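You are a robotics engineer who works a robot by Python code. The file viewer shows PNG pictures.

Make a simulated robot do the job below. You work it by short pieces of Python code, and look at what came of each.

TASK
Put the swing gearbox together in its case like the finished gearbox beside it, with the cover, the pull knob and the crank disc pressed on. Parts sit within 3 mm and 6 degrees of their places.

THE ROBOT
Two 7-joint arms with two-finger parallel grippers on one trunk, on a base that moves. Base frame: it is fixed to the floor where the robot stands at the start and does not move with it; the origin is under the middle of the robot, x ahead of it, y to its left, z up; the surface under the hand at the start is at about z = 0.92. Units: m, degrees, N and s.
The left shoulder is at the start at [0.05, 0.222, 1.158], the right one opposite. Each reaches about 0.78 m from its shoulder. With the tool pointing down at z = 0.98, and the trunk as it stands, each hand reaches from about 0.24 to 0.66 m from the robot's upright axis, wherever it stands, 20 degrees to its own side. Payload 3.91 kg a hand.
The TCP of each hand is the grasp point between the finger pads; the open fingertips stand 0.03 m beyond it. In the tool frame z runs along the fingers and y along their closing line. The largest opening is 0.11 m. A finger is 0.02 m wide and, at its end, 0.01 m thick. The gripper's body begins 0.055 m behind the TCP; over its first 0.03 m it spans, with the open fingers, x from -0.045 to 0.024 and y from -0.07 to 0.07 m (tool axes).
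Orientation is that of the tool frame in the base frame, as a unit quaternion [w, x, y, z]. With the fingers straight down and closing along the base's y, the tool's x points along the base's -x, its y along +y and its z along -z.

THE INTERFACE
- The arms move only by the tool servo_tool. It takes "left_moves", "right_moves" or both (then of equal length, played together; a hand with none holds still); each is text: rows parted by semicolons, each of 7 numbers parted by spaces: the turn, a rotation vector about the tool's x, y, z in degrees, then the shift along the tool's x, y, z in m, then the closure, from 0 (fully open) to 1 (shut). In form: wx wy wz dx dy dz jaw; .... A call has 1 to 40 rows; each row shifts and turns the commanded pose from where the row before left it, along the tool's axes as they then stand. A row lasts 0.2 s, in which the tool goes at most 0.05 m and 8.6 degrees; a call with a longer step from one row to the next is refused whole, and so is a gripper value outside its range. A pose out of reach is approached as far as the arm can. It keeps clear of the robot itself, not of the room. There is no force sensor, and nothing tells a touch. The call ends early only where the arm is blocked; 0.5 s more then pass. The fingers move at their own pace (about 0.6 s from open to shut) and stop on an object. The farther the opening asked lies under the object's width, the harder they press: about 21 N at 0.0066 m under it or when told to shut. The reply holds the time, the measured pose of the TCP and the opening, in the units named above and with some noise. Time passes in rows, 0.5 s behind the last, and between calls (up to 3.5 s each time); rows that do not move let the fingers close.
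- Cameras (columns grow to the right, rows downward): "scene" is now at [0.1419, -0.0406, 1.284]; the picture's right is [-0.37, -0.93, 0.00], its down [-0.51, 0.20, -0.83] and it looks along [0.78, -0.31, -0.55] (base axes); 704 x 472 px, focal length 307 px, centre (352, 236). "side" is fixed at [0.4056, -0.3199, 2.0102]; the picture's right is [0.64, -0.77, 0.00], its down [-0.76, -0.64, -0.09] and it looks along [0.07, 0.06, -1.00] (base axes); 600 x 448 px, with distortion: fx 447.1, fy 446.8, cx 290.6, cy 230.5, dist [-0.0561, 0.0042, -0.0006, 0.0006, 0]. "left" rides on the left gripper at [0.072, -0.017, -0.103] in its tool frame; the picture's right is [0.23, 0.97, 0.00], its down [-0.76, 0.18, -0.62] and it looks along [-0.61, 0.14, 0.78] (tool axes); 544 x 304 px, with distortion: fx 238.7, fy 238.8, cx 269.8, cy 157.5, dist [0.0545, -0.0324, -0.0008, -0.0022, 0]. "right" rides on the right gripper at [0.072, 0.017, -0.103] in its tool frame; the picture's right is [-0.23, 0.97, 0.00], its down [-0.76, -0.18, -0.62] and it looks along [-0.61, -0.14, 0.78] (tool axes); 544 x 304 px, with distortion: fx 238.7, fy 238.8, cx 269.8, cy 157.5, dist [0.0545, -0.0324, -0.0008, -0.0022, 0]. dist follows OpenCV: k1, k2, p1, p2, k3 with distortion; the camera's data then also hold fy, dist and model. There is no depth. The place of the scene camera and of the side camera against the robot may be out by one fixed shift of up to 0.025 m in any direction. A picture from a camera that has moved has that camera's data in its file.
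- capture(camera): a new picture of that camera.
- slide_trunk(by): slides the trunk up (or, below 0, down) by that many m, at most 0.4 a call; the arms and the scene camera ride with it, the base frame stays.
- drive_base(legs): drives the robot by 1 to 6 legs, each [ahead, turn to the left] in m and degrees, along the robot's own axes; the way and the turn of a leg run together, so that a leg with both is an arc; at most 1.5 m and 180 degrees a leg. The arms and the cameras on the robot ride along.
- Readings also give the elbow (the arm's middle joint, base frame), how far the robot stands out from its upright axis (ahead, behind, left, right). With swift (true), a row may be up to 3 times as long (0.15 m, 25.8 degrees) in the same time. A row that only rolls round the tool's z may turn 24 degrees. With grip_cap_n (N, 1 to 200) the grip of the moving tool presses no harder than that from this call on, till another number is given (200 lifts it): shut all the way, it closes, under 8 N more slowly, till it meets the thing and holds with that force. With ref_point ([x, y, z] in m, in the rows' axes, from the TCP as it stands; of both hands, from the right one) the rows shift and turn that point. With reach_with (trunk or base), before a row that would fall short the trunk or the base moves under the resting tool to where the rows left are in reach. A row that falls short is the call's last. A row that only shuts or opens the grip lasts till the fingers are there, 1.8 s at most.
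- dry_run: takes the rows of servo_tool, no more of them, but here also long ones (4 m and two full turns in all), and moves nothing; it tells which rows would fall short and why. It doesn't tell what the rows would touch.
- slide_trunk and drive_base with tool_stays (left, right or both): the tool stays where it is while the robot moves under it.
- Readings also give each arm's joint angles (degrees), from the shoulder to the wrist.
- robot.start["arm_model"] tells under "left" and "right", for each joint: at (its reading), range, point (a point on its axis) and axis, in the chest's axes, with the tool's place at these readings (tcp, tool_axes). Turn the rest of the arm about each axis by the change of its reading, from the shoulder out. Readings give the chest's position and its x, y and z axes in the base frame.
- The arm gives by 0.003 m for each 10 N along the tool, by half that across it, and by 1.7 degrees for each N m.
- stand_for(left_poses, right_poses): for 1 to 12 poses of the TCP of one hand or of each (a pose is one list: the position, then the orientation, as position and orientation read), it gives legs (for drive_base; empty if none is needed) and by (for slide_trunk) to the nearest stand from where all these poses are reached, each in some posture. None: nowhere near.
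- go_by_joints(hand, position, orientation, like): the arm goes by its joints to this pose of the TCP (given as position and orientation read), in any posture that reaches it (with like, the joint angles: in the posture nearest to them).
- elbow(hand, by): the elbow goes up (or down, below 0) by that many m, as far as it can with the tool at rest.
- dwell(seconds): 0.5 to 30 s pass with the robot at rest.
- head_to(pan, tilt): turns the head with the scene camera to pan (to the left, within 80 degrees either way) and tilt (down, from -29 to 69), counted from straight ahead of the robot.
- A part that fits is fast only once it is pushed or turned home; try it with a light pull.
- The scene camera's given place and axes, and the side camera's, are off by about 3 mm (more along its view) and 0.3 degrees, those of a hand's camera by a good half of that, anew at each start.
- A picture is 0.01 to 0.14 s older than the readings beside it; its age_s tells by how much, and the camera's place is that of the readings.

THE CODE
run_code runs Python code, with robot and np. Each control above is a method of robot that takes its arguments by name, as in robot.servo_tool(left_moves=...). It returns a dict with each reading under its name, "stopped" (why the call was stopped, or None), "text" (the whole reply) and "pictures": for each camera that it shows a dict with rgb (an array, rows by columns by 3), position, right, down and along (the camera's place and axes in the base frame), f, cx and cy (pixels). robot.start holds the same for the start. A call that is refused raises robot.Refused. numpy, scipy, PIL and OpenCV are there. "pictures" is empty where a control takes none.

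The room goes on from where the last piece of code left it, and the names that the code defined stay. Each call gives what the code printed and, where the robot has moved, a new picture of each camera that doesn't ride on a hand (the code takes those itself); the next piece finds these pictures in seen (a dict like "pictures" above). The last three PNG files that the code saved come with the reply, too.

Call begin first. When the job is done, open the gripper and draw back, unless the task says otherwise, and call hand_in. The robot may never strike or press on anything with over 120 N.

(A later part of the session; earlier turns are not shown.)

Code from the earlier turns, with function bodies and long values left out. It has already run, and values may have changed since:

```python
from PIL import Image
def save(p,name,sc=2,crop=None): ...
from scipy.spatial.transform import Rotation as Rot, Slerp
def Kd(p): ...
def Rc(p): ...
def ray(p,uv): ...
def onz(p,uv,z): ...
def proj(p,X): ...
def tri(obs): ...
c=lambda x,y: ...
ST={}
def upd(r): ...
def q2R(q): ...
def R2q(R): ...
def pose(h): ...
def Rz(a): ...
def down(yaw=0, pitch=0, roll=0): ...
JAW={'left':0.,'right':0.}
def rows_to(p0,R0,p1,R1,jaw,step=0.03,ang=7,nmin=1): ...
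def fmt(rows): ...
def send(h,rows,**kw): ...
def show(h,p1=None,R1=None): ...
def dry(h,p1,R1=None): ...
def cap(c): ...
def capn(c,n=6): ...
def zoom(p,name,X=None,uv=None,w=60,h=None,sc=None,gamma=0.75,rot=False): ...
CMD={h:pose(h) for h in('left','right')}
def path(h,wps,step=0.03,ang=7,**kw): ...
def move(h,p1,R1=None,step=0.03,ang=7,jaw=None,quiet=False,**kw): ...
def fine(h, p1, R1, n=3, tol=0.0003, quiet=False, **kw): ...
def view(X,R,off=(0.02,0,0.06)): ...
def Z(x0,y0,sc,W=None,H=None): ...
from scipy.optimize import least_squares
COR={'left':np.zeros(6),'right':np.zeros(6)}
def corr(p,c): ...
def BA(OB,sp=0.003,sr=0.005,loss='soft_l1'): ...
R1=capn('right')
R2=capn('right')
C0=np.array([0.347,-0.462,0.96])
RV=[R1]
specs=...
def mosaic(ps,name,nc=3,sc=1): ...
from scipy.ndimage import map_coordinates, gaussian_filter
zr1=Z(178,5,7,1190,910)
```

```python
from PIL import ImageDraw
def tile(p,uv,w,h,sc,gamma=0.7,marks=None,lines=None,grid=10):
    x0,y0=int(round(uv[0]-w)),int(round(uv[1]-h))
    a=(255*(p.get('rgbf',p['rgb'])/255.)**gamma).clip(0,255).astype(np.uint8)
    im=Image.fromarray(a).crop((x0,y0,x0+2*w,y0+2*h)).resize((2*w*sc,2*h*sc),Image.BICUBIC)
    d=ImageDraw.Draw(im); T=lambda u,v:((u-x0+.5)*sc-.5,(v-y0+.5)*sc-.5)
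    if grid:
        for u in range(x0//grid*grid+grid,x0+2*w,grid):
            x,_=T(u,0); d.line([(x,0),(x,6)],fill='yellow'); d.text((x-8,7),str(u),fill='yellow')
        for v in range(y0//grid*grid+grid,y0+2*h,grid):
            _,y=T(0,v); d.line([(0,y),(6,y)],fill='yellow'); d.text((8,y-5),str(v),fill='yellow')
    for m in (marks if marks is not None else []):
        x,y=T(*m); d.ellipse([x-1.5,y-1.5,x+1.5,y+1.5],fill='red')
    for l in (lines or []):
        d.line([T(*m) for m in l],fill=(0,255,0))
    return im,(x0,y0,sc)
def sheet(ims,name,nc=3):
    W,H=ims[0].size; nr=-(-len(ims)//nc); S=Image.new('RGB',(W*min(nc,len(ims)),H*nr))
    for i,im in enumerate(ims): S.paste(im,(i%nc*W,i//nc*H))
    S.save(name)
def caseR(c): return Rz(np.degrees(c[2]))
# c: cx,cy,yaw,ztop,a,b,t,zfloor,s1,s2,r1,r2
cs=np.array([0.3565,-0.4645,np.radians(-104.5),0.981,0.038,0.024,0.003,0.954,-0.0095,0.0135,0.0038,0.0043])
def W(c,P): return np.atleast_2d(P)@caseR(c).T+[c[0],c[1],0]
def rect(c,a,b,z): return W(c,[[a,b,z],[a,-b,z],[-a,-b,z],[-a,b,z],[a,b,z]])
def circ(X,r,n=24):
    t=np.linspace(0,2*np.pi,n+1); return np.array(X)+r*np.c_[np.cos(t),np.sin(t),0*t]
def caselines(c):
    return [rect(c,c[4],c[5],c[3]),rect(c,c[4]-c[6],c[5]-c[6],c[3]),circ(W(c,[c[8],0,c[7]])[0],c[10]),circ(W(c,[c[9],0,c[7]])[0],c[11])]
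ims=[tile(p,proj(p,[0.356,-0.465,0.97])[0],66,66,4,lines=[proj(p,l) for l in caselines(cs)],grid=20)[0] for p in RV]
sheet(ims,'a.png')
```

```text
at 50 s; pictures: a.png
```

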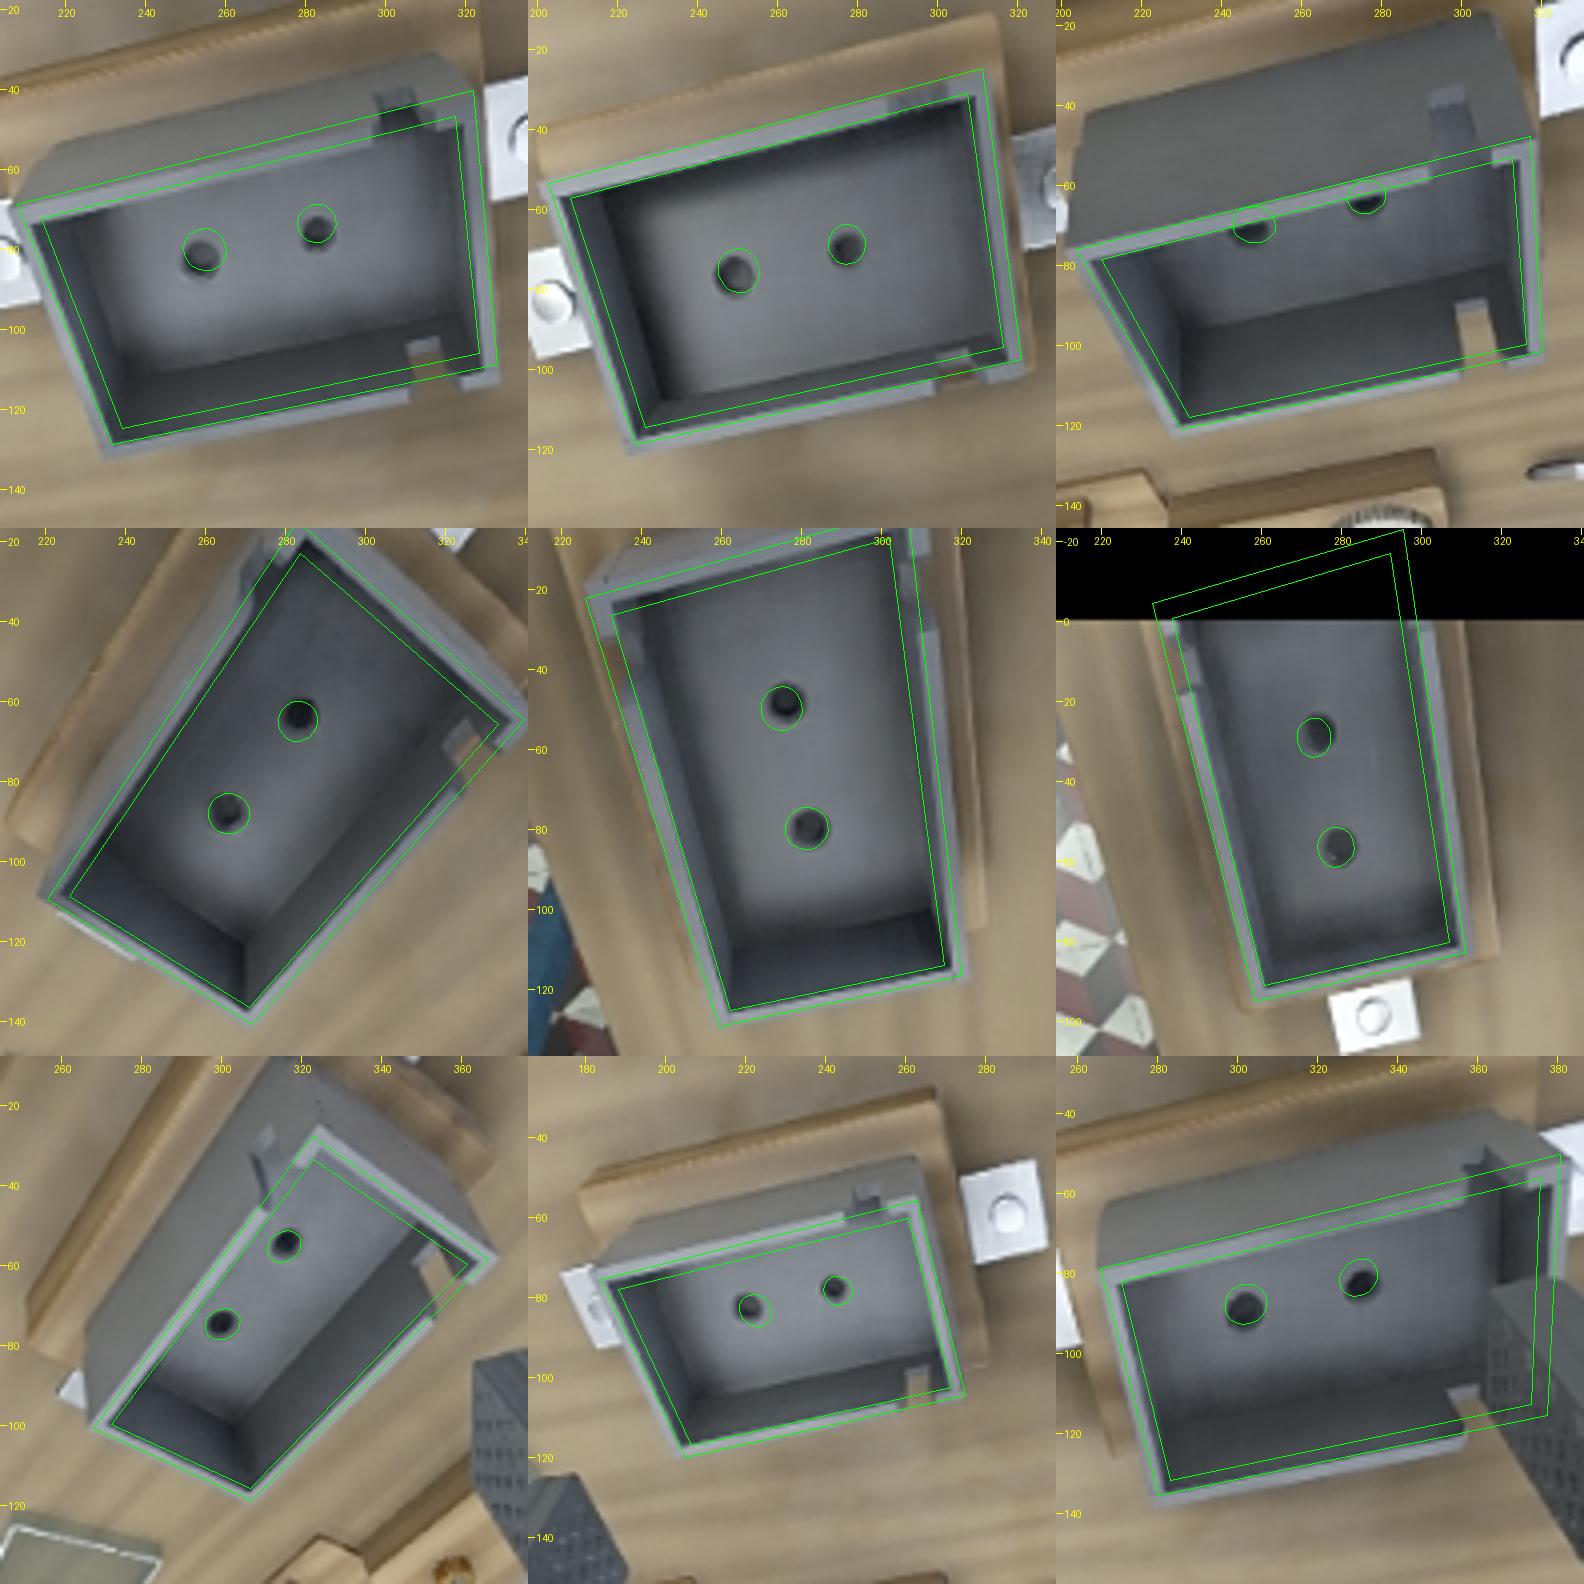

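```python
def prep(p):
    if 'g' not in p:
        a=np.array(p.get('rgbf',p['rgb']),float); a=255*(a/255)**0.7
        p['g']=np.stack([gaussian_filter(a[...,i],0.6) for i in range(3)],-1)
    return p['g']
def samp(g,uv): return np.stack([map_coordinates(g[...,i],[uv[...,1],uv[...,0]],order=1,mode='nearest') for i in range(3)],-1)
def edges(p,uv,nrm,rng,pol,wv=None,thr=3):
    # pol: +1 brighter along the normal, -1 darker, 0 any colour change
    g=prep(p); s=np.arange(-rng-0.5,rng+0.51,0.25)
    P=uv[:,None,:]+s[None,:,None]*nrm[:,None,:]
    tn=np.c_[-nrm[:,1],nrm[:,0]][:,None,:]
    v=(samp(g,P)+samp(g,P+0.7*tn)+samp(g,P-0.7*tn))/3
    d=v[:,4:]-v[:,:-4]; ss=s[2:-2]
    wv=np.ones(3)/3 if wv is None else np.array(wv)
    pol=np.broadcast_to(pol,(len(uv),))[:,None]
    m=np.where(pol==0,np.sqrt((d**2).mean(-1)),(d@wv)*pol)
    k=m.argmax(1); i=np.arange(len(uv)); kk=k.clip(1,len(ss)-2)
    a,b,c=m[i,kk-1],m[i,kk],m[i,kk+1]; off=(0.5*(a-c)/np.minimum(a-2*b+c,-1e-6)).clip(-1,1)
    H,Wd=g.shape[:2]
    ok=(k==kk)&(b>thr)&(uv[:,0]>3)&(uv[:,0]<Wd-4)&(uv[:,1]>3)&(uv[:,1]<H-4)
    return uv+(ss[kk]+off*0.25)[:,None]*nrm,ok,b
def casepts(c):
    P=[];N=[];pol=[]
    for a,b,pl in((c[4],c[5],0),(c[4]-c[6],c[5]-c[6],1)):
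        for sg in(1,-1):
            for s in np.linspace(-0.017,0.031,13): P.append([s,sg*b,c[3]]);N.append([0,sg,0]);pol.append(pl)
            for s in np.linspace(-0.017,0.017,10): P.append([sg*a,s,c[3]]);N.append([sg,0,0]);pol.append(pl)
    for s,r in((c[8],c[10]),(c[9],c[11])):
        for t in np.linspace(0,2*np.pi,16,endpoint=False):
            n=np.array([np.cos(t),np.sin(t),0]);P.append(np.array([s,0,c[7]])+r*n);N.append(n);pol.append(1)
    return W(c,np.array(P)),np.array(N)@caseR(c).T,np.array(pol)
def imnorm(p,P,N):
    T=np.cross([0,0,1.],N); uv=proj(p,P); t=proj(p,P+1e-4*T)-uv; n=np.c_[t[:,1],-t[:,0]]; n/=np.linalg.norm(n,axis=1)[:,None]
    n*=np.sign(((proj(p,P+1e-4*N)-uv)*n).sum(1))[:,None]; return uv,n
def shifted(p,d):
    q=dict(p); q['position']=p['position']+d; return q
def fitcase(views,cs,cor,rngs=(4,3,2,1.5,1.5),sview=0.0007,free_cor=True):
    nv=len(views); x=np.r_[cs,cor,np.zeros(3*nv)]
    for p in views: prep(p)
    cam=lambda x,i: shifted(corr(views[i],x[12:18]),x[18+3*i:21+3*i])
    for rng in rngs:
        P,N,pol=casepts(x[:12]); E=[]
        for i in range(nv):
            q=cam(x,i); uv,n=imnorm(q,P,N); e,ok,b=edges(q,uv,n,rng,pol); E.append((e,n,ok))
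        def res(x):
            P=casepts(x[:12])[0]
            o=[(((proj(cam(x,i),P)-e)*n).sum(1))[ok] for i,(e,n,ok) in enumerate(E)]
            return np.r_[np.concatenate(o),x[18:]/sview*0.5,(x[12:15]-(0 if free_cor else cor[:3]))/(0.002 if free_cor else 1e-6)*0.5,(x[15:18]-(0 if free_cor else cor[3:]))/(0.004 if free_cor else 1e-6)*0.5]
        npri=3*nv+6
        def loss(z):
            r=np.empty((3,len(z))); t=1+z; r[0]=np.log(t); r[1]=1/t; r[2]=-1/t**2
            r[0,-npri:]=z[-npri:]; r[1,-npri:]=1; r[2,-npri:]=0; return r
        s=least_squares(res,x,x_scale=0.001,loss=loss,f_scale=0.5 if rng<3 else 1.2,max_nfev=20); x=s.x
    print('med res',np.median(abs(s.fun[:-npri])))
    print('case',x[:12]*1000,np.degrees(x[2])); print('cor mm',x[12:15]*1000,'deg',np.degrees(x[15:18])); print(x[18:].reshape(-1,3)*1000)
    return x[:12],x[12:18],[cam(x,i) for i in range(nv)]
cs0=cs.copy(); cs0[0]=0.3575; cs0[5]=0.0245
cs,COR['right'],cams=fitcase(RV,cs0,np.zeros(6))
ims=[tile(p,proj(p,[0.356,-0.465,0.97])[0],66,66,4,lines=[proj(p,l) for l in caselines(cs)],grid=20)[0] for p in cams]
sheet(ims,'a.png')
```

```text
med res 0.11840430084256671
case [  357.5647  -464.987  -1838.1847   981.0087    35.9936    21.8409    -0.       953.6591    -9.9252    13.8485     2.9855     3.639 ] -105.32022327874624
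cor mm [ 0.3769 -0.8385  2.0961] deg [-0.1466  0.0551  0.0397]
[[-0.873   0.402  -0.8313]
 [-0.3758  0.1392  0.1118]
 [-0.0854  0.1621 -0.5351]
 [ 0.7273 -0.9912 -0.0298]
 [ 0.0033  0.38    0.8561]
 [-0.4362  0.4657  0.189 ]
 [ 0.4559 -0.6125 -0.1094]
 [ 1.2903  0.2017  0.8106]
 [-0.7064 -0.147  -0.4619]]
at 50 s; pictures: a.png
```

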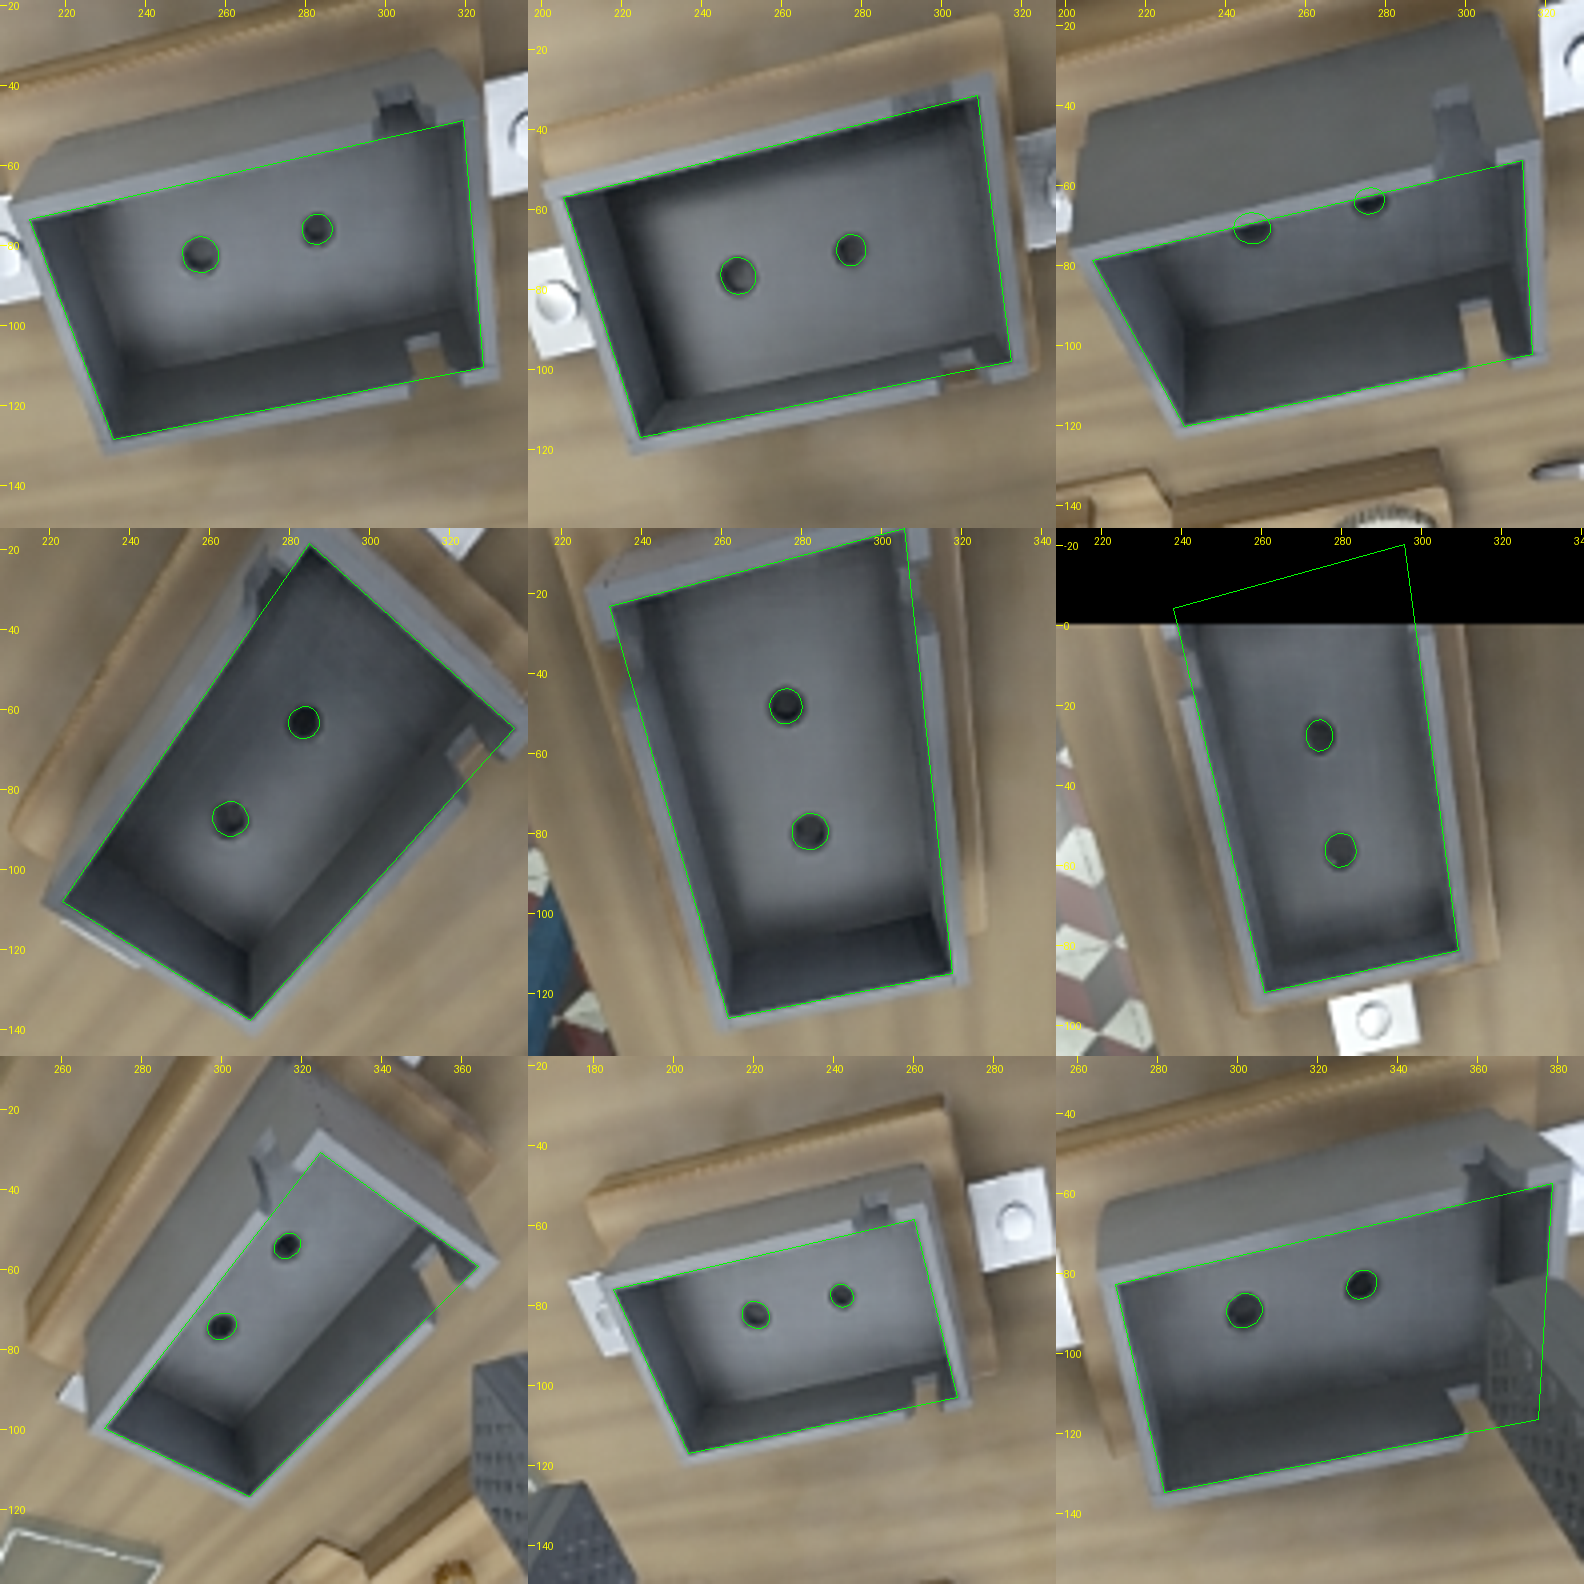

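```python
cs0=cs.copy(); cs0[4]+=0.003; cs0[5]+=0.003; cs0[6]=0.003
cs,COR['right'],cams=fitcase(RV,cs0,COR['right'],rngs=(1.5,1.25,1.25))
def grip(h,jaw,**kw):
    JAW[h]=jaw; r=send(h,[[0]*6+[jaw]],**kw); send(h,[[0]*6+[jaw]]*2); print(h,'opening',ST[h+'_opening']); return r
def cc(h,n=4):
    p=capn(h,n); q=corr(p,COR[h]); q['open']=ST[h+'_opening']; q['hand']=h; return q
def toolpts(p,P): return np.atleast_2d(P)@p['tcp'][1].T+p['tcp'][0]
def fingerlines(p,o=None):
    o=p['open']/2 if o is None else o/2
    return [proj(p,toolpts(p,[[0.01,s*o,0.0],[0.01,s*o,0.03],[-0.01,s*o,0.03],[-0.01,s*o,0.0]])) for s in(1,-1)]+[proj(p,toolpts(p,[[0.01,s*o,0.03],[0.01,s*(o+0.01),0.03]])) for s in(1,-1)]
move('right',[0.40,-0.50,1.08],down(-15))
F0=cc('right'); grip('right',0.8); F1=cc('right'); grip('right',1.0); F2=cc('right')
tile(F0,(270,130),150,70,5,lines=fingerlines(F0),gamma=0.5)[0].save('a.png')
sheet([tile(F,(268,125),45,45,8,lines=fingerlines(F),gamma=0.5)[0] for F in(F1,F2)],'b.png')
p=F0; print((p['position']-p['tcp'][0])@p['tcp'][1], p['tcp'][1].T@Rc(p))
```

```text
med res 0.17615190869577543
case [  357.5792  -464.9684 -1838.2796   980.9636    38.9537    24.9433     3.0012   953.5173    -9.9301    13.8958     2.9876     3.6441] -105.32566159896534
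cor mm [ 0.3613 -0.889   1.902 ] deg [-0.1703  0.0629  0.0308]
[[-0.8751  0.3444 -0.9467]
 [-0.353   0.153   0.225 ]
 [-0.0665  0.1687 -0.5097]
 [ 0.708  -0.9432  0.0966]
 [-0.013   0.3822  0.9286]
 [-0.4262  0.417   0.1053]
 [ 0.4525 -0.5748 -0.1814]
 [ 1.3417  0.2495  0.7271]
 [-0.7683 -0.1968 -0.4447]]
right t=50.7 p=[ 0.4016 -0.4981  1.0805] open=0.11 J=[-37.4, 104.8, 45.1, 84.8, -78.7, 97.7, -159.6] err=[1.6 1.9 0.5] rot=[0.13 0.1  0.07]
right opening 0.0225
right opening 0.0
[ 0.0731  0.0172 -0.1021] [[-0.2285 -0.7591 -0.6096]
 [ 0.9735 -0.1796 -0.1412]
 [-0.0023 -0.6257  0.78  ]]
at 53 s; pictures: scene, side, a.png, b.png
```

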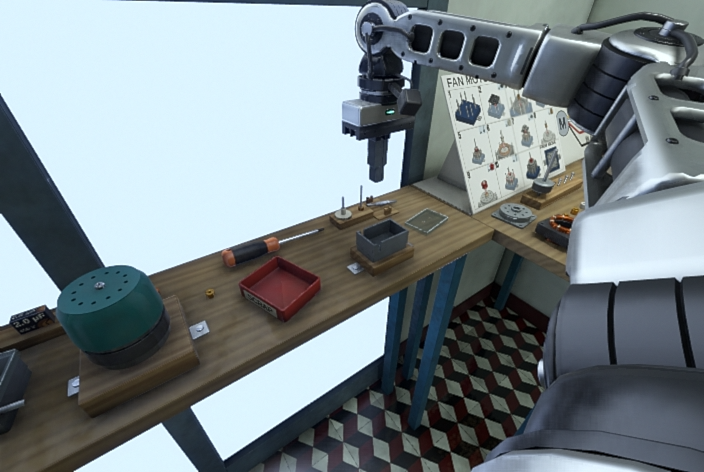

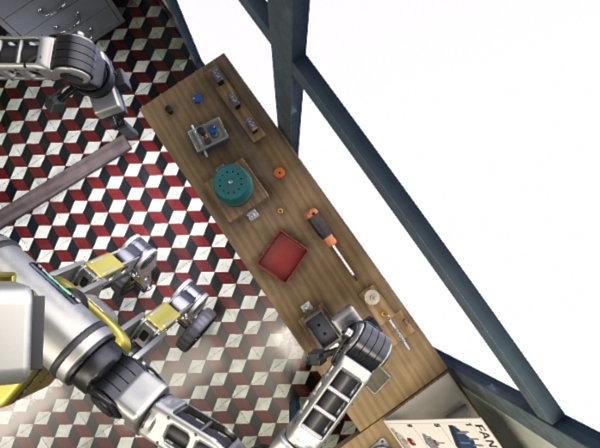

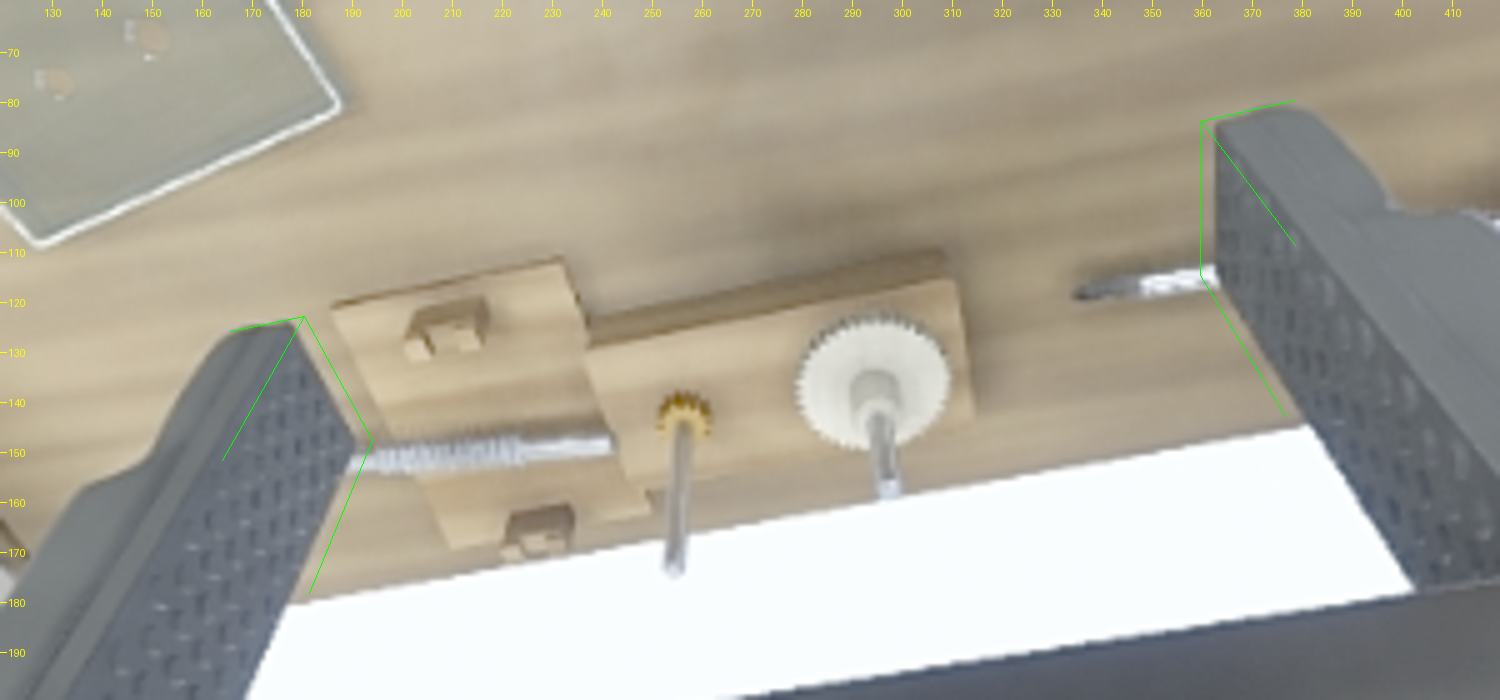

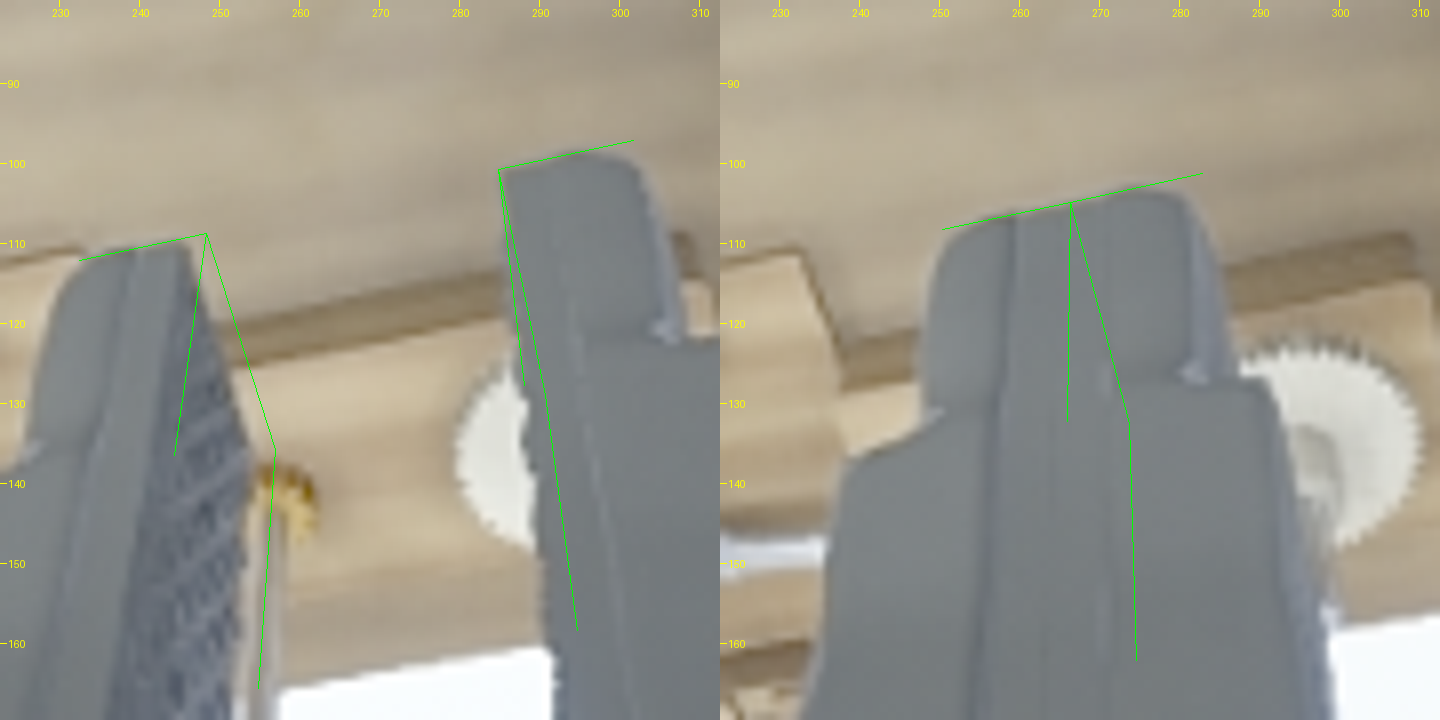

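```python
move('right',[0.44,-0.40,1.10],down(-15,0))
FS=[]
for j in(0.8,0.55,0.3,0.0):
    grip('right',j); FS.append(cc('right'))
ims=[tile(F,(270,130),135,65,3,lines=fingerlines(F),gamma=0.5,grid=20)[0] for F in FS]; sheet(ims,'a.png',2)
```

```text
right t=54.3 p=[ 0.4397 -0.3999  1.1008] open=0.0 J=[-40.8, 118.8, 47.2, 88.4, -68.8, 93.0, -145.8] err=[-0.3  0.1  0.8] rot=[-0.23  0.03  0.07]
right opening 0.0222
right opening 0.0493
right opening 0.0771
right opening 0.1102
at 59 s; pictures: scene, side, a.png
```

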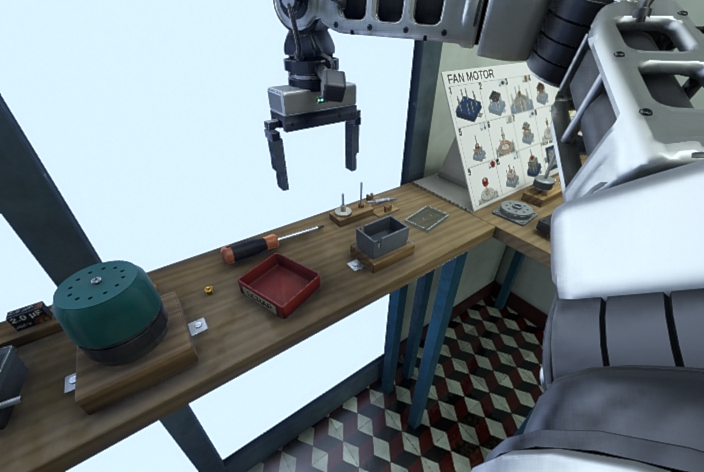

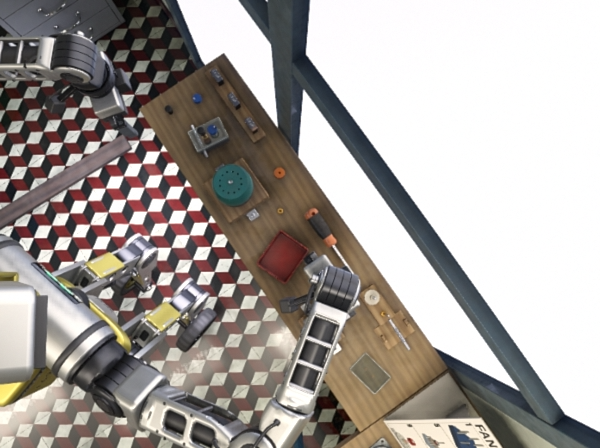

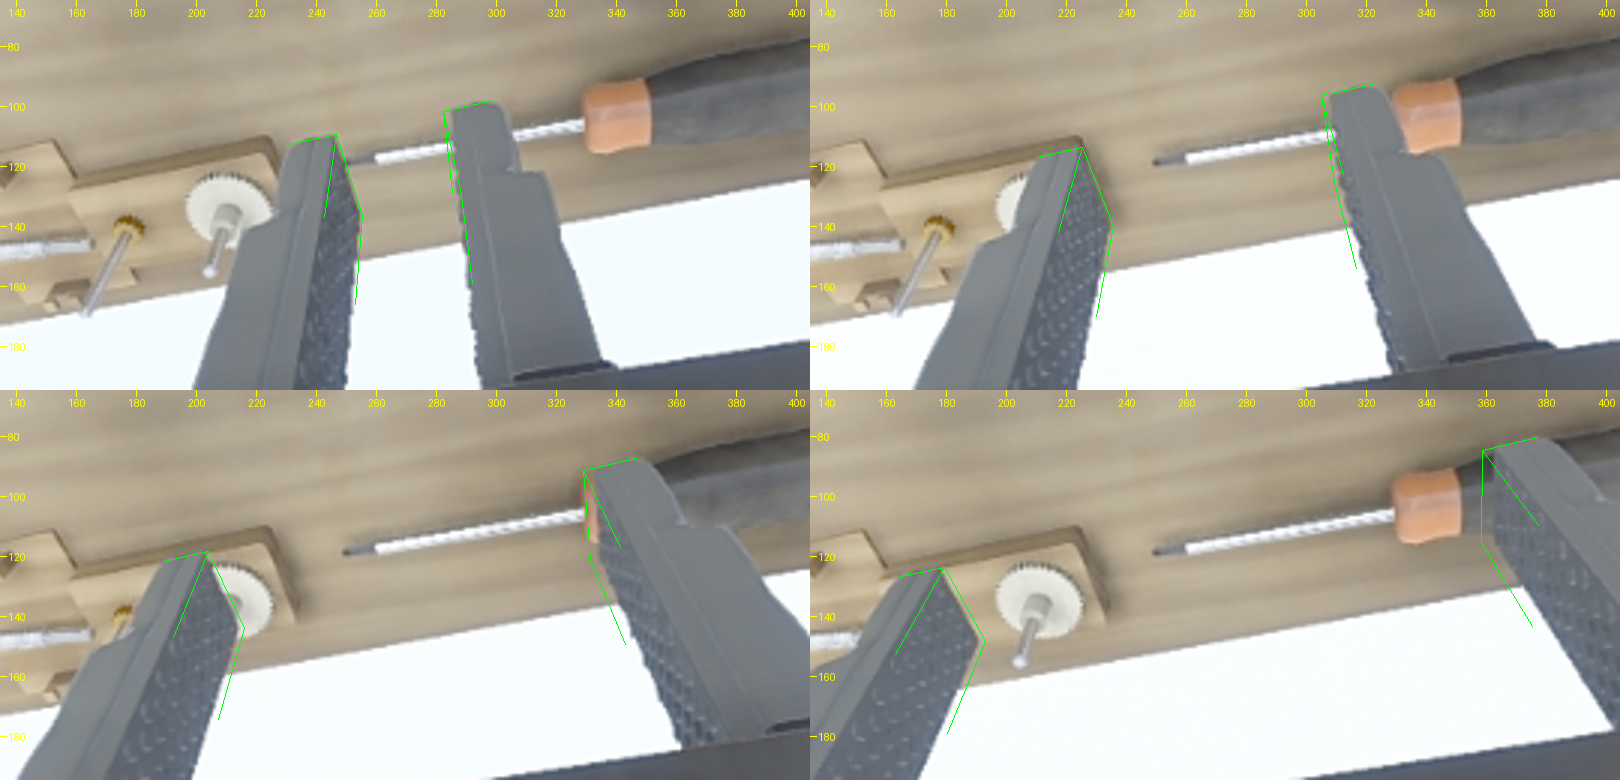

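```python
for p in RV+[R2]:
    T=p['tcp'][1].T@Rc(p); T0=RV[0]['tcp'][1].T@Rc(RV[0])
    print(((p['position']-p['tcp'][0])@p['tcp'][1])*1000, Rot.from_matrix(T@T0.T).as_rotvec(degrees=True))
for p in [F0,F1,F2]+FS:
    T=p['tcp'][1].T@Rc(p)
    print(((p['position']-p['tcp'][0])@p['tcp'][1])*1000, Rot.from_matrix(T@T0.T).as_rotvec(degrees=True))
r=robot.capture(camera='right'); print(r.keys())
for i in range(4): print(cap('right')['position'],cap('right')['along'])
for i in range(4):
    upd(robot.dwell(seconds=0.5)); print(ST['right_position'],ST['right_orientation'],cap('right')['position'],cap('right')['along'])
```

```text
[  72.5826   17.7697 -104.9862] [ 0. -0. -0.]
[  72.5107   16.8755 -103.8438] [-0.0051  0.0143 -0.1281]
[  72.4709   16.9574 -104.642 ] [-0.1429 -0.024  -0.1423]
[  73.8523   16.9725 -103.2289] [-0.1215  0.0559  0.0173]
[  73.0151   17.0024 -103.1989] [-0.2802 -0.0099 -0.0826]
[  74.056    17.5266 -103.257 ] [ 0.03   -0.0803 -0.1417]
[  72.3402   16.8442 -104.9999] [-0.0581  0.0505 -0.1763]
[  75.0251   17.0437 -103.8   ] [-0.2184  0.0417 -0.0492]
[  72.9573   18.2161 -104.6   ] [-0.2518 -0.0632  0.03  ]
[  72.9872   16.5329 -104.9182] [-0.0814  0.0176 -0.0321]
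[  73.0682   17.175  -102.0652] [-0.1805 -0.2101 -0.0026]
[  73.0072   16.4003 -101.1529] [-0.1977 -0.2744 -0.0532]
[  73.0072   16.4003 -101.1529] [-0.1993 -0.2735 -0.048 ]
[  73.6419   17.4975 -101.868 ] [-0.3261 -0.2666 -0.0322]
[  73.5452   17.523  -101.968 ] [-0.3306 -0.2667 -0.0263]
[  73.6419   17.4971 -101.968 ] [-0.3261 -0.2666 -0.0308]
[  73.6419   17.4973 -101.968 ] [-0.3306 -0.2667 -0.0288]
dict_keys(['stopped', 'text', 'taken', 'pictures'])
[ 0.3722 -0.364   1.2047] [ 0.5511 -0.2945 -0.7808]
[ 0.3722 -0.364   1.2047] [ 0.5511 -0.2945 -0.7808]
[ 0.3722 -0.364   1.2047] [ 0.5511 -0.2945 -0.7808]
[ 0.3722 -0.364   1.2047] [ 0.5511 -0.2945 -0.7808]
[0.4394, -0.4002, 1.1008] [0.0, 0.13, 0.992, -0.002] [ 0.3722 -0.364   1.2047] [ 0.5511 -0.2945 -0.7808]
[0.4394, -0.4002, 1.1008] [0.0, 0.13, 0.992, -0.002] [ 0.3722 -0.364   1.2047] [ 0.5511 -0.2945 -0.7808]
[0.4394, -0.4002, 1.1008] [0.0, 0.13, 0.992, -0.002] [ 0.3722 -0.364   1.2047] [ 0.5511 -0.2945 -0.7808]
[0.4394, -0.4002, 1.1008] [0.0, 0.13, 0.992, -0.002] [ 0.3722 -0.364   1.2047] [ 0.5511 -0.2945 -0.7808]
at 61 s; pictures: scene, side
```

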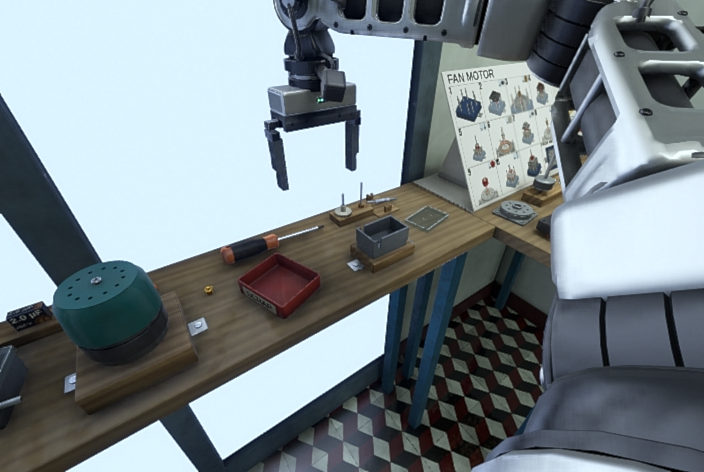

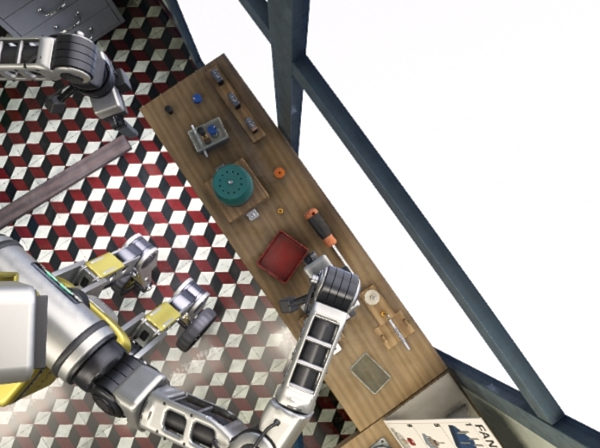

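```python
cmds=[(np.array([0.36,-0.47,1.04]),down(-15))]+[(view(C0,down(y,pt),o),down(y,pt)) for y,pt,o in specs if y<0]
HE_t=np.mean([(p['position']-p['tcp'][0])@p['tcp'][1] for p in RV+[R2]],0)
HE_R=Rot.from_matrix([p['tcp'][1].T@Rc(p) for p in RV+[R2]]).mean().as_matrix()
def camfrom(p,T,t=None,R=None):
    t=HE_t if t is None else t; R=HE_R if R is None else R
    q=dict(p); q['position']=T[0]+T[1]@t; q['right'],q['down'],q['along']=(T[1]@R).T; return q
a=fitcase([camfrom(p,p['tcp']) for p in RV],cs,COR['right'],rngs=(3,2,1.5,1.25))
b=fitcase([camfrom(p,c) for p,c in zip(RV,cmds)],cs,COR['right'],rngs=(3,2,1.5,1.25))
```

```text
med res 0.1797968972088712
case [  357.8145  -465.3166 -1840.6541   979.6824    39.2069    25.1175     3.0225   952.0689    -9.9932    13.982      3.0184     3.6677] -105.46171192380626
cor mm [ 0.4348 -1.1033  1.9204] deg [-0.1542  0.0067  0.1475]
[[-0.2591  0.0949 -0.2055]
 [ 0.3712 -0.8552 -0.0641]
 [ 0.0755 -0.132   0.0793]
 [ 0.0722 -0.507  -0.8558]
 [ 0.5358  0.0108  0.0874]
 [-0.2375  0.7259 -0.1238]
 [ 0.1041 -0.9129  0.596 ]
 [-0.3922  0.9898  0.3578]
 [-0.27    0.5857  0.1287]]
med res 0.17428637356112764
case [  358.2478  -466.0821 -1841.9405   979.3556    39.1081    25.0543     3.0162   951.8166    -9.961     13.9465     3.028      3.659 ] -105.53541953885505
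cor mm [ 0.7142 -1.0992  2.2369] deg [-0.2328  0.0287  0.1485]
[[ 0.4843  0.5742 -1.042 ]
 [-0.9649  0.3654  0.6065]
 [ 0.2049 -0.1322 -0.0086]
 [-0.196  -0.3591  0.2959]
 [ 0.3571  0.1099  0.0471]
 [-0.2018 -0.0645 -0.0654]
 [-0.1343 -0.1431 -0.0338]
 [ 0.52    0.1616  0.5225]
 [-0.0692 -0.5122 -0.3222]]
at 61 s; pictures: none, as the robot has not moved
```

```python
def avgT(Ts): return np.mean([T[0] for T in Ts],0),Rot.from_matrix([T[1] for T in Ts]).mean().as_matrix()
def tcp_from_cam(p,t,R):
    u,s,vt=np.linalg.svd(Rc(p)); Rt=(u@vt)@R.T; return p['position']-Rt@t,Rt
NOM={'right':(HE_t,HE_R)}
Ts=[avgT([p['tcp'],c,tcp_from_cam(p,HE_t,HE_R)]) for p,c in zip(RV,cmds)]
cs,cor,cams=fitcase([camfrom(p,T) for p,T in zip(RV,Ts)],cs,COR['right'],rngs=(3,2,1.5,1.25),sview=0.0004)
HE={'right':(HE_t+HE_R@cor[:3],HE_R@Rot.from_rotvec(cor[3:]).as_matrix())}
print(HE)
I=(np.zeros(3),np.eye(3))
def fpts(o,g):
    P=[];T=[]
    for s in(1,-1):
        if s==1 and o<0.06: 
            for z in np.linspace(0.012,0.027,8): P.append([0.01,s*(o/2+g),z]);T.append([0,0,1])
        else:
            for x in np.linspace(-0.007,0.007,8): P.append([x,s*(o/2+g),0.03]);T.append([1,0,0])
            for z in np.linspace(0.005,0.027,8): P.append([-0.01,s*(o/2+g),z]);T.append([0,0,1])
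        for y in np.linspace(0.002,0.005,4): P.append([0.01,s*(o/2+g+y),0.03]);T.append([0,1,0])
    return np.array(P),np.array(T,float)
def fitfing(FF,he,rngs=(5,3,2)):
    x=np.r_[he[0],0.0008]
    for F in FF: prep(F)
    for rng in rngs:
        E=[]
        for F in FF:
            q=camfrom(F,I,x[:3],he[1]); P,T=fpts(F['open'],x[3]); uv=proj(q,P); t=proj(q,P+1e-4*T)-uv; n=np.c_[t[:,1],-t[:,0]]; n/=np.linalg.norm(n,axis=1)[:,None]
            e,ok,b=edges(q,uv,n,rng,0,thr=8); E.append((e,n,ok))
        res=lambda x:np.concatenate([(((proj(camfrom(F,I,x[:3],he[1]),fpts(F['open'],x[3])[0])-e)*n).sum(1))[ok] for F,(e,n,ok) in zip(FF,E)])
        s=least_squares(res,x,x_scale=0.001,loss='cauchy',f_scale=0.5); x=s.x
    print(x*1000,np.median(abs(s.fun)),len(s.fun)); return x
xf=fitfing(FS+[F0,F1],HE['right'])
ims=[tile(F,(270,130),135,65,3,lines=fingerlines(dict(camfrom(F,I,xf[:3],HE['right'][1]),tcp=I),F['open']+2*xf[3]),gamma=0.5,grid=20)[0] for F in FS]; sheet(ims,'a.png',2)
```

```text
med res 0.17640023202609695
case [  357.8834  -465.4215 -1839.0788   979.3491    38.9745    24.9642     3.0043   951.9008    -9.9319    13.9039     2.9971     3.6505] -105.37145147610963
cor mm [ 0.4868 -1.6931  3.0441] deg [-0.2044  0.0659  0.0529]
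[[-0.2387  0.3458 -0.5538]
 [-0.1826 -0.1565  0.2143]
 [-0.1242  0.0045 -0.1602]
 [ 0.1855 -0.5714 -0.047 ]
 [ 0.2748  0.1624  0.294 ]
 [-0.2739  0.3196 -0.0239]
 [ 0.1352 -0.4101  0.1174]
 [ 0.4694  0.2911  0.298 ]
 [-0.2456  0.0146 -0.1388]]
{'right': (array([ 0.0725,  0.0175, -0.1007]), array([[-0.2273, -0.7592, -0.6099],
       [ 0.9738, -0.1784, -0.1409],
       [-0.0018, -0.626 ,  0.7799]]))}
[ 71.7794  17.167  -99.4704   0.7492] 0.22697184172415805 186
at 61 s; pictures: a.png
```

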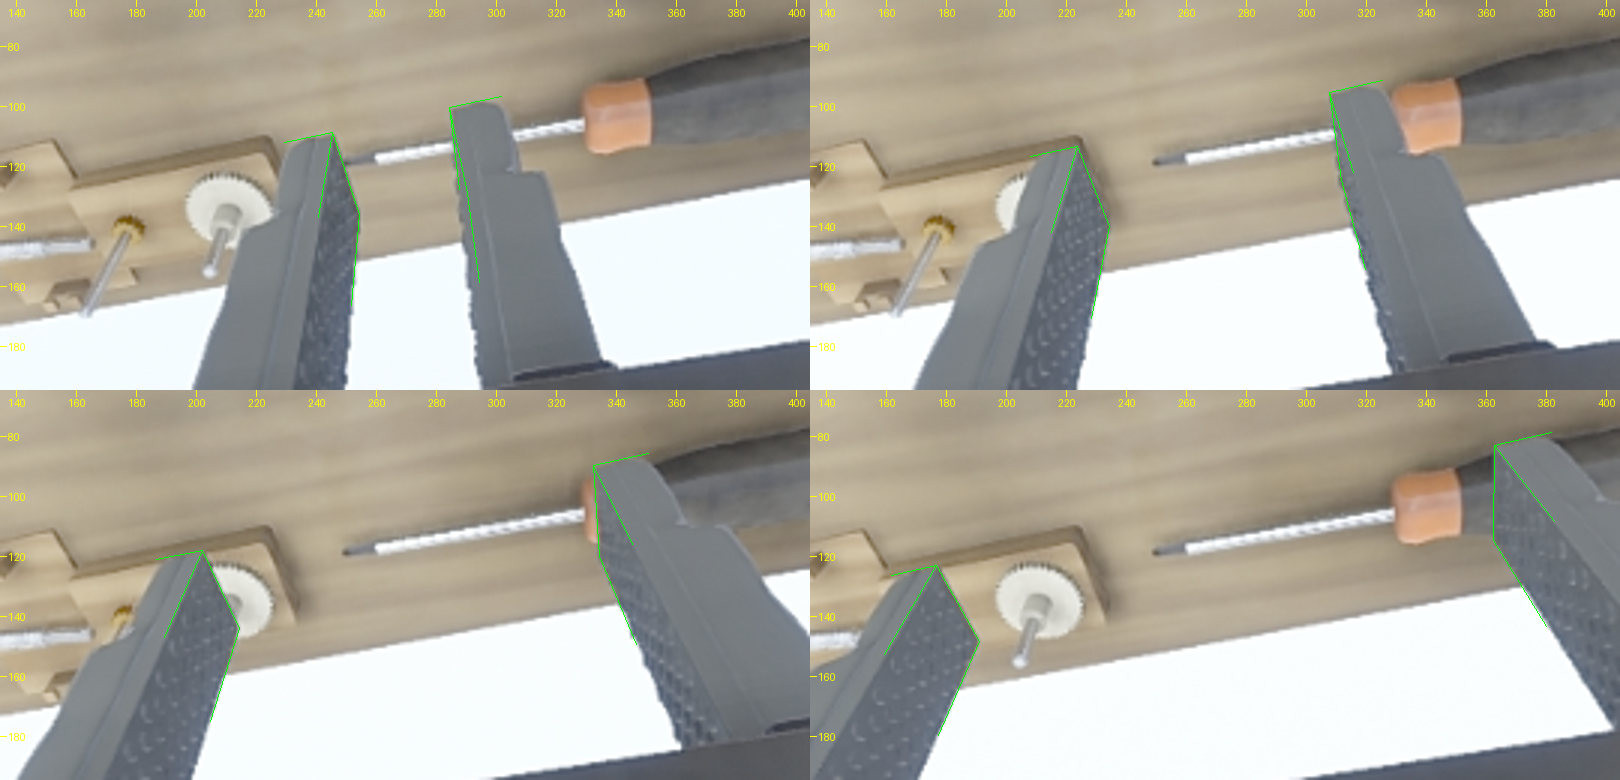

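```python
HE['right']=(np.array([0.0723,0.0173,-0.1002]),HE['right'][1])
cs,_,cams=fitcase([camfrom(p,T,*HE['right']) for p,T in zip(RV,Ts)],cs,np.zeros(6),rngs=(2,1.5,1.25),sview=0.0004,free_cor=False)
def cc(h,n=4,free=True):
    p=capn(h,n); L=[p['tcp'],tcp_from_cam(p,*NOM[h])]+([CMD[h]] if free else [])
    T=avgT(L); q=camfrom(p,T,*HE[h]); q['tcp']=T; q['cmd']=CMD[h]; q['open']=ST[h+'_opening']; q['hand']=h; q['raw']=L; return q
def settle(h,n=2): send(h,[[0]*6+[JAW[h]]]*n)
S0=np.array([0.473,-0.555,0.95]); SV=[]
for yaw,pit,off in [(-15,0,(0.01,0.02,0.095)),(-15,25,(0.01,0,0.085)),(-60,15,(0.01,0,0.09)),(-100,10,(0.0,0,0.095))]:
    Rv=down(yaw,pit); pv=view(S0,Rv,off); t=dry('right',pv,Rv)
    if 'every row' not in t: print(yaw,pit,t); continue
    move('right',pv,Rv); settle('right'); SV.append(cc('right'))
sheet([tile(p,proj(p,[0.473,-0.565,0.95])[0],100,75,4,grid=20)[0] for p in SV],'a.png',2)
for p in SV: print(tile(p,proj(p,[0.473,-0.565,0.95])[0],100,75,4,grid=20)[1])
```

```text
med res 0.17703541245284504
case [  357.7681  -465.5435 -1839.0785   979.3398    38.8628    24.893      2.9972   951.9705    -9.901     13.863      2.9903     3.6406] -105.371438141289
cor mm [ 0. -0. -0.] deg [0. 0. 0.]
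[[-0.3081  0.3895 -0.5404]
 [-0.282  -0.1146  0.2198]
 [-0.2026  0.0478 -0.1542]
 [ 0.2136 -0.574  -0.0206]
 [ 0.3644  0.0321  0.3271]
 [-0.1669  0.2434 -0.0465]
 [ 0.2581 -0.4148  0.0951]
 [ 0.3764  0.2383  0.2401]
 [-0.2528  0.1523 -0.1204]]
-15 0 right hand would fall short: row 5 (row 5: joint 1, 7 at its end (1 is at the shoulder); short by 0.039 m and 0.0 degrees; another posture of the arm reaches the last pose; with reach_with the robot looks for a place from which the rows are in reach)
right t=62.3 p=[ 0.4466 -0.5478  1.0319] open=0.1102 J=[-36.6, 93.8, 42.0, 89.6, -94.5, 71.3, -162.2] err=[-0.4557  0.2483  0.6377] rot=[-0.12 -0.03  0.14]
right t=64.5 p=[ 0.4669 -0.5408  1.0403] open=0.1102 J=[-46.5, 113.0, 41.1, 76.8, -86.6, 79.4, -115.9] err=[0.7172 2.3922 0.7785] rot=[-0.13 -0.06 -0.06]
right t=66.6 p=[ 0.4763 -0.5368  1.0427] open=0.1102 J=[-53.0, 122.8, 40.9, 62.4, -75.4, 85.9, -83.7] err=[ 0.4354  1.954  -0.8567] rot=[-0.08  0.13  0.22]
(154, 2, 4)
(162, 5, 4)
(174, 14, 4)
at 67 s; pictures: scene, side, a.png
```

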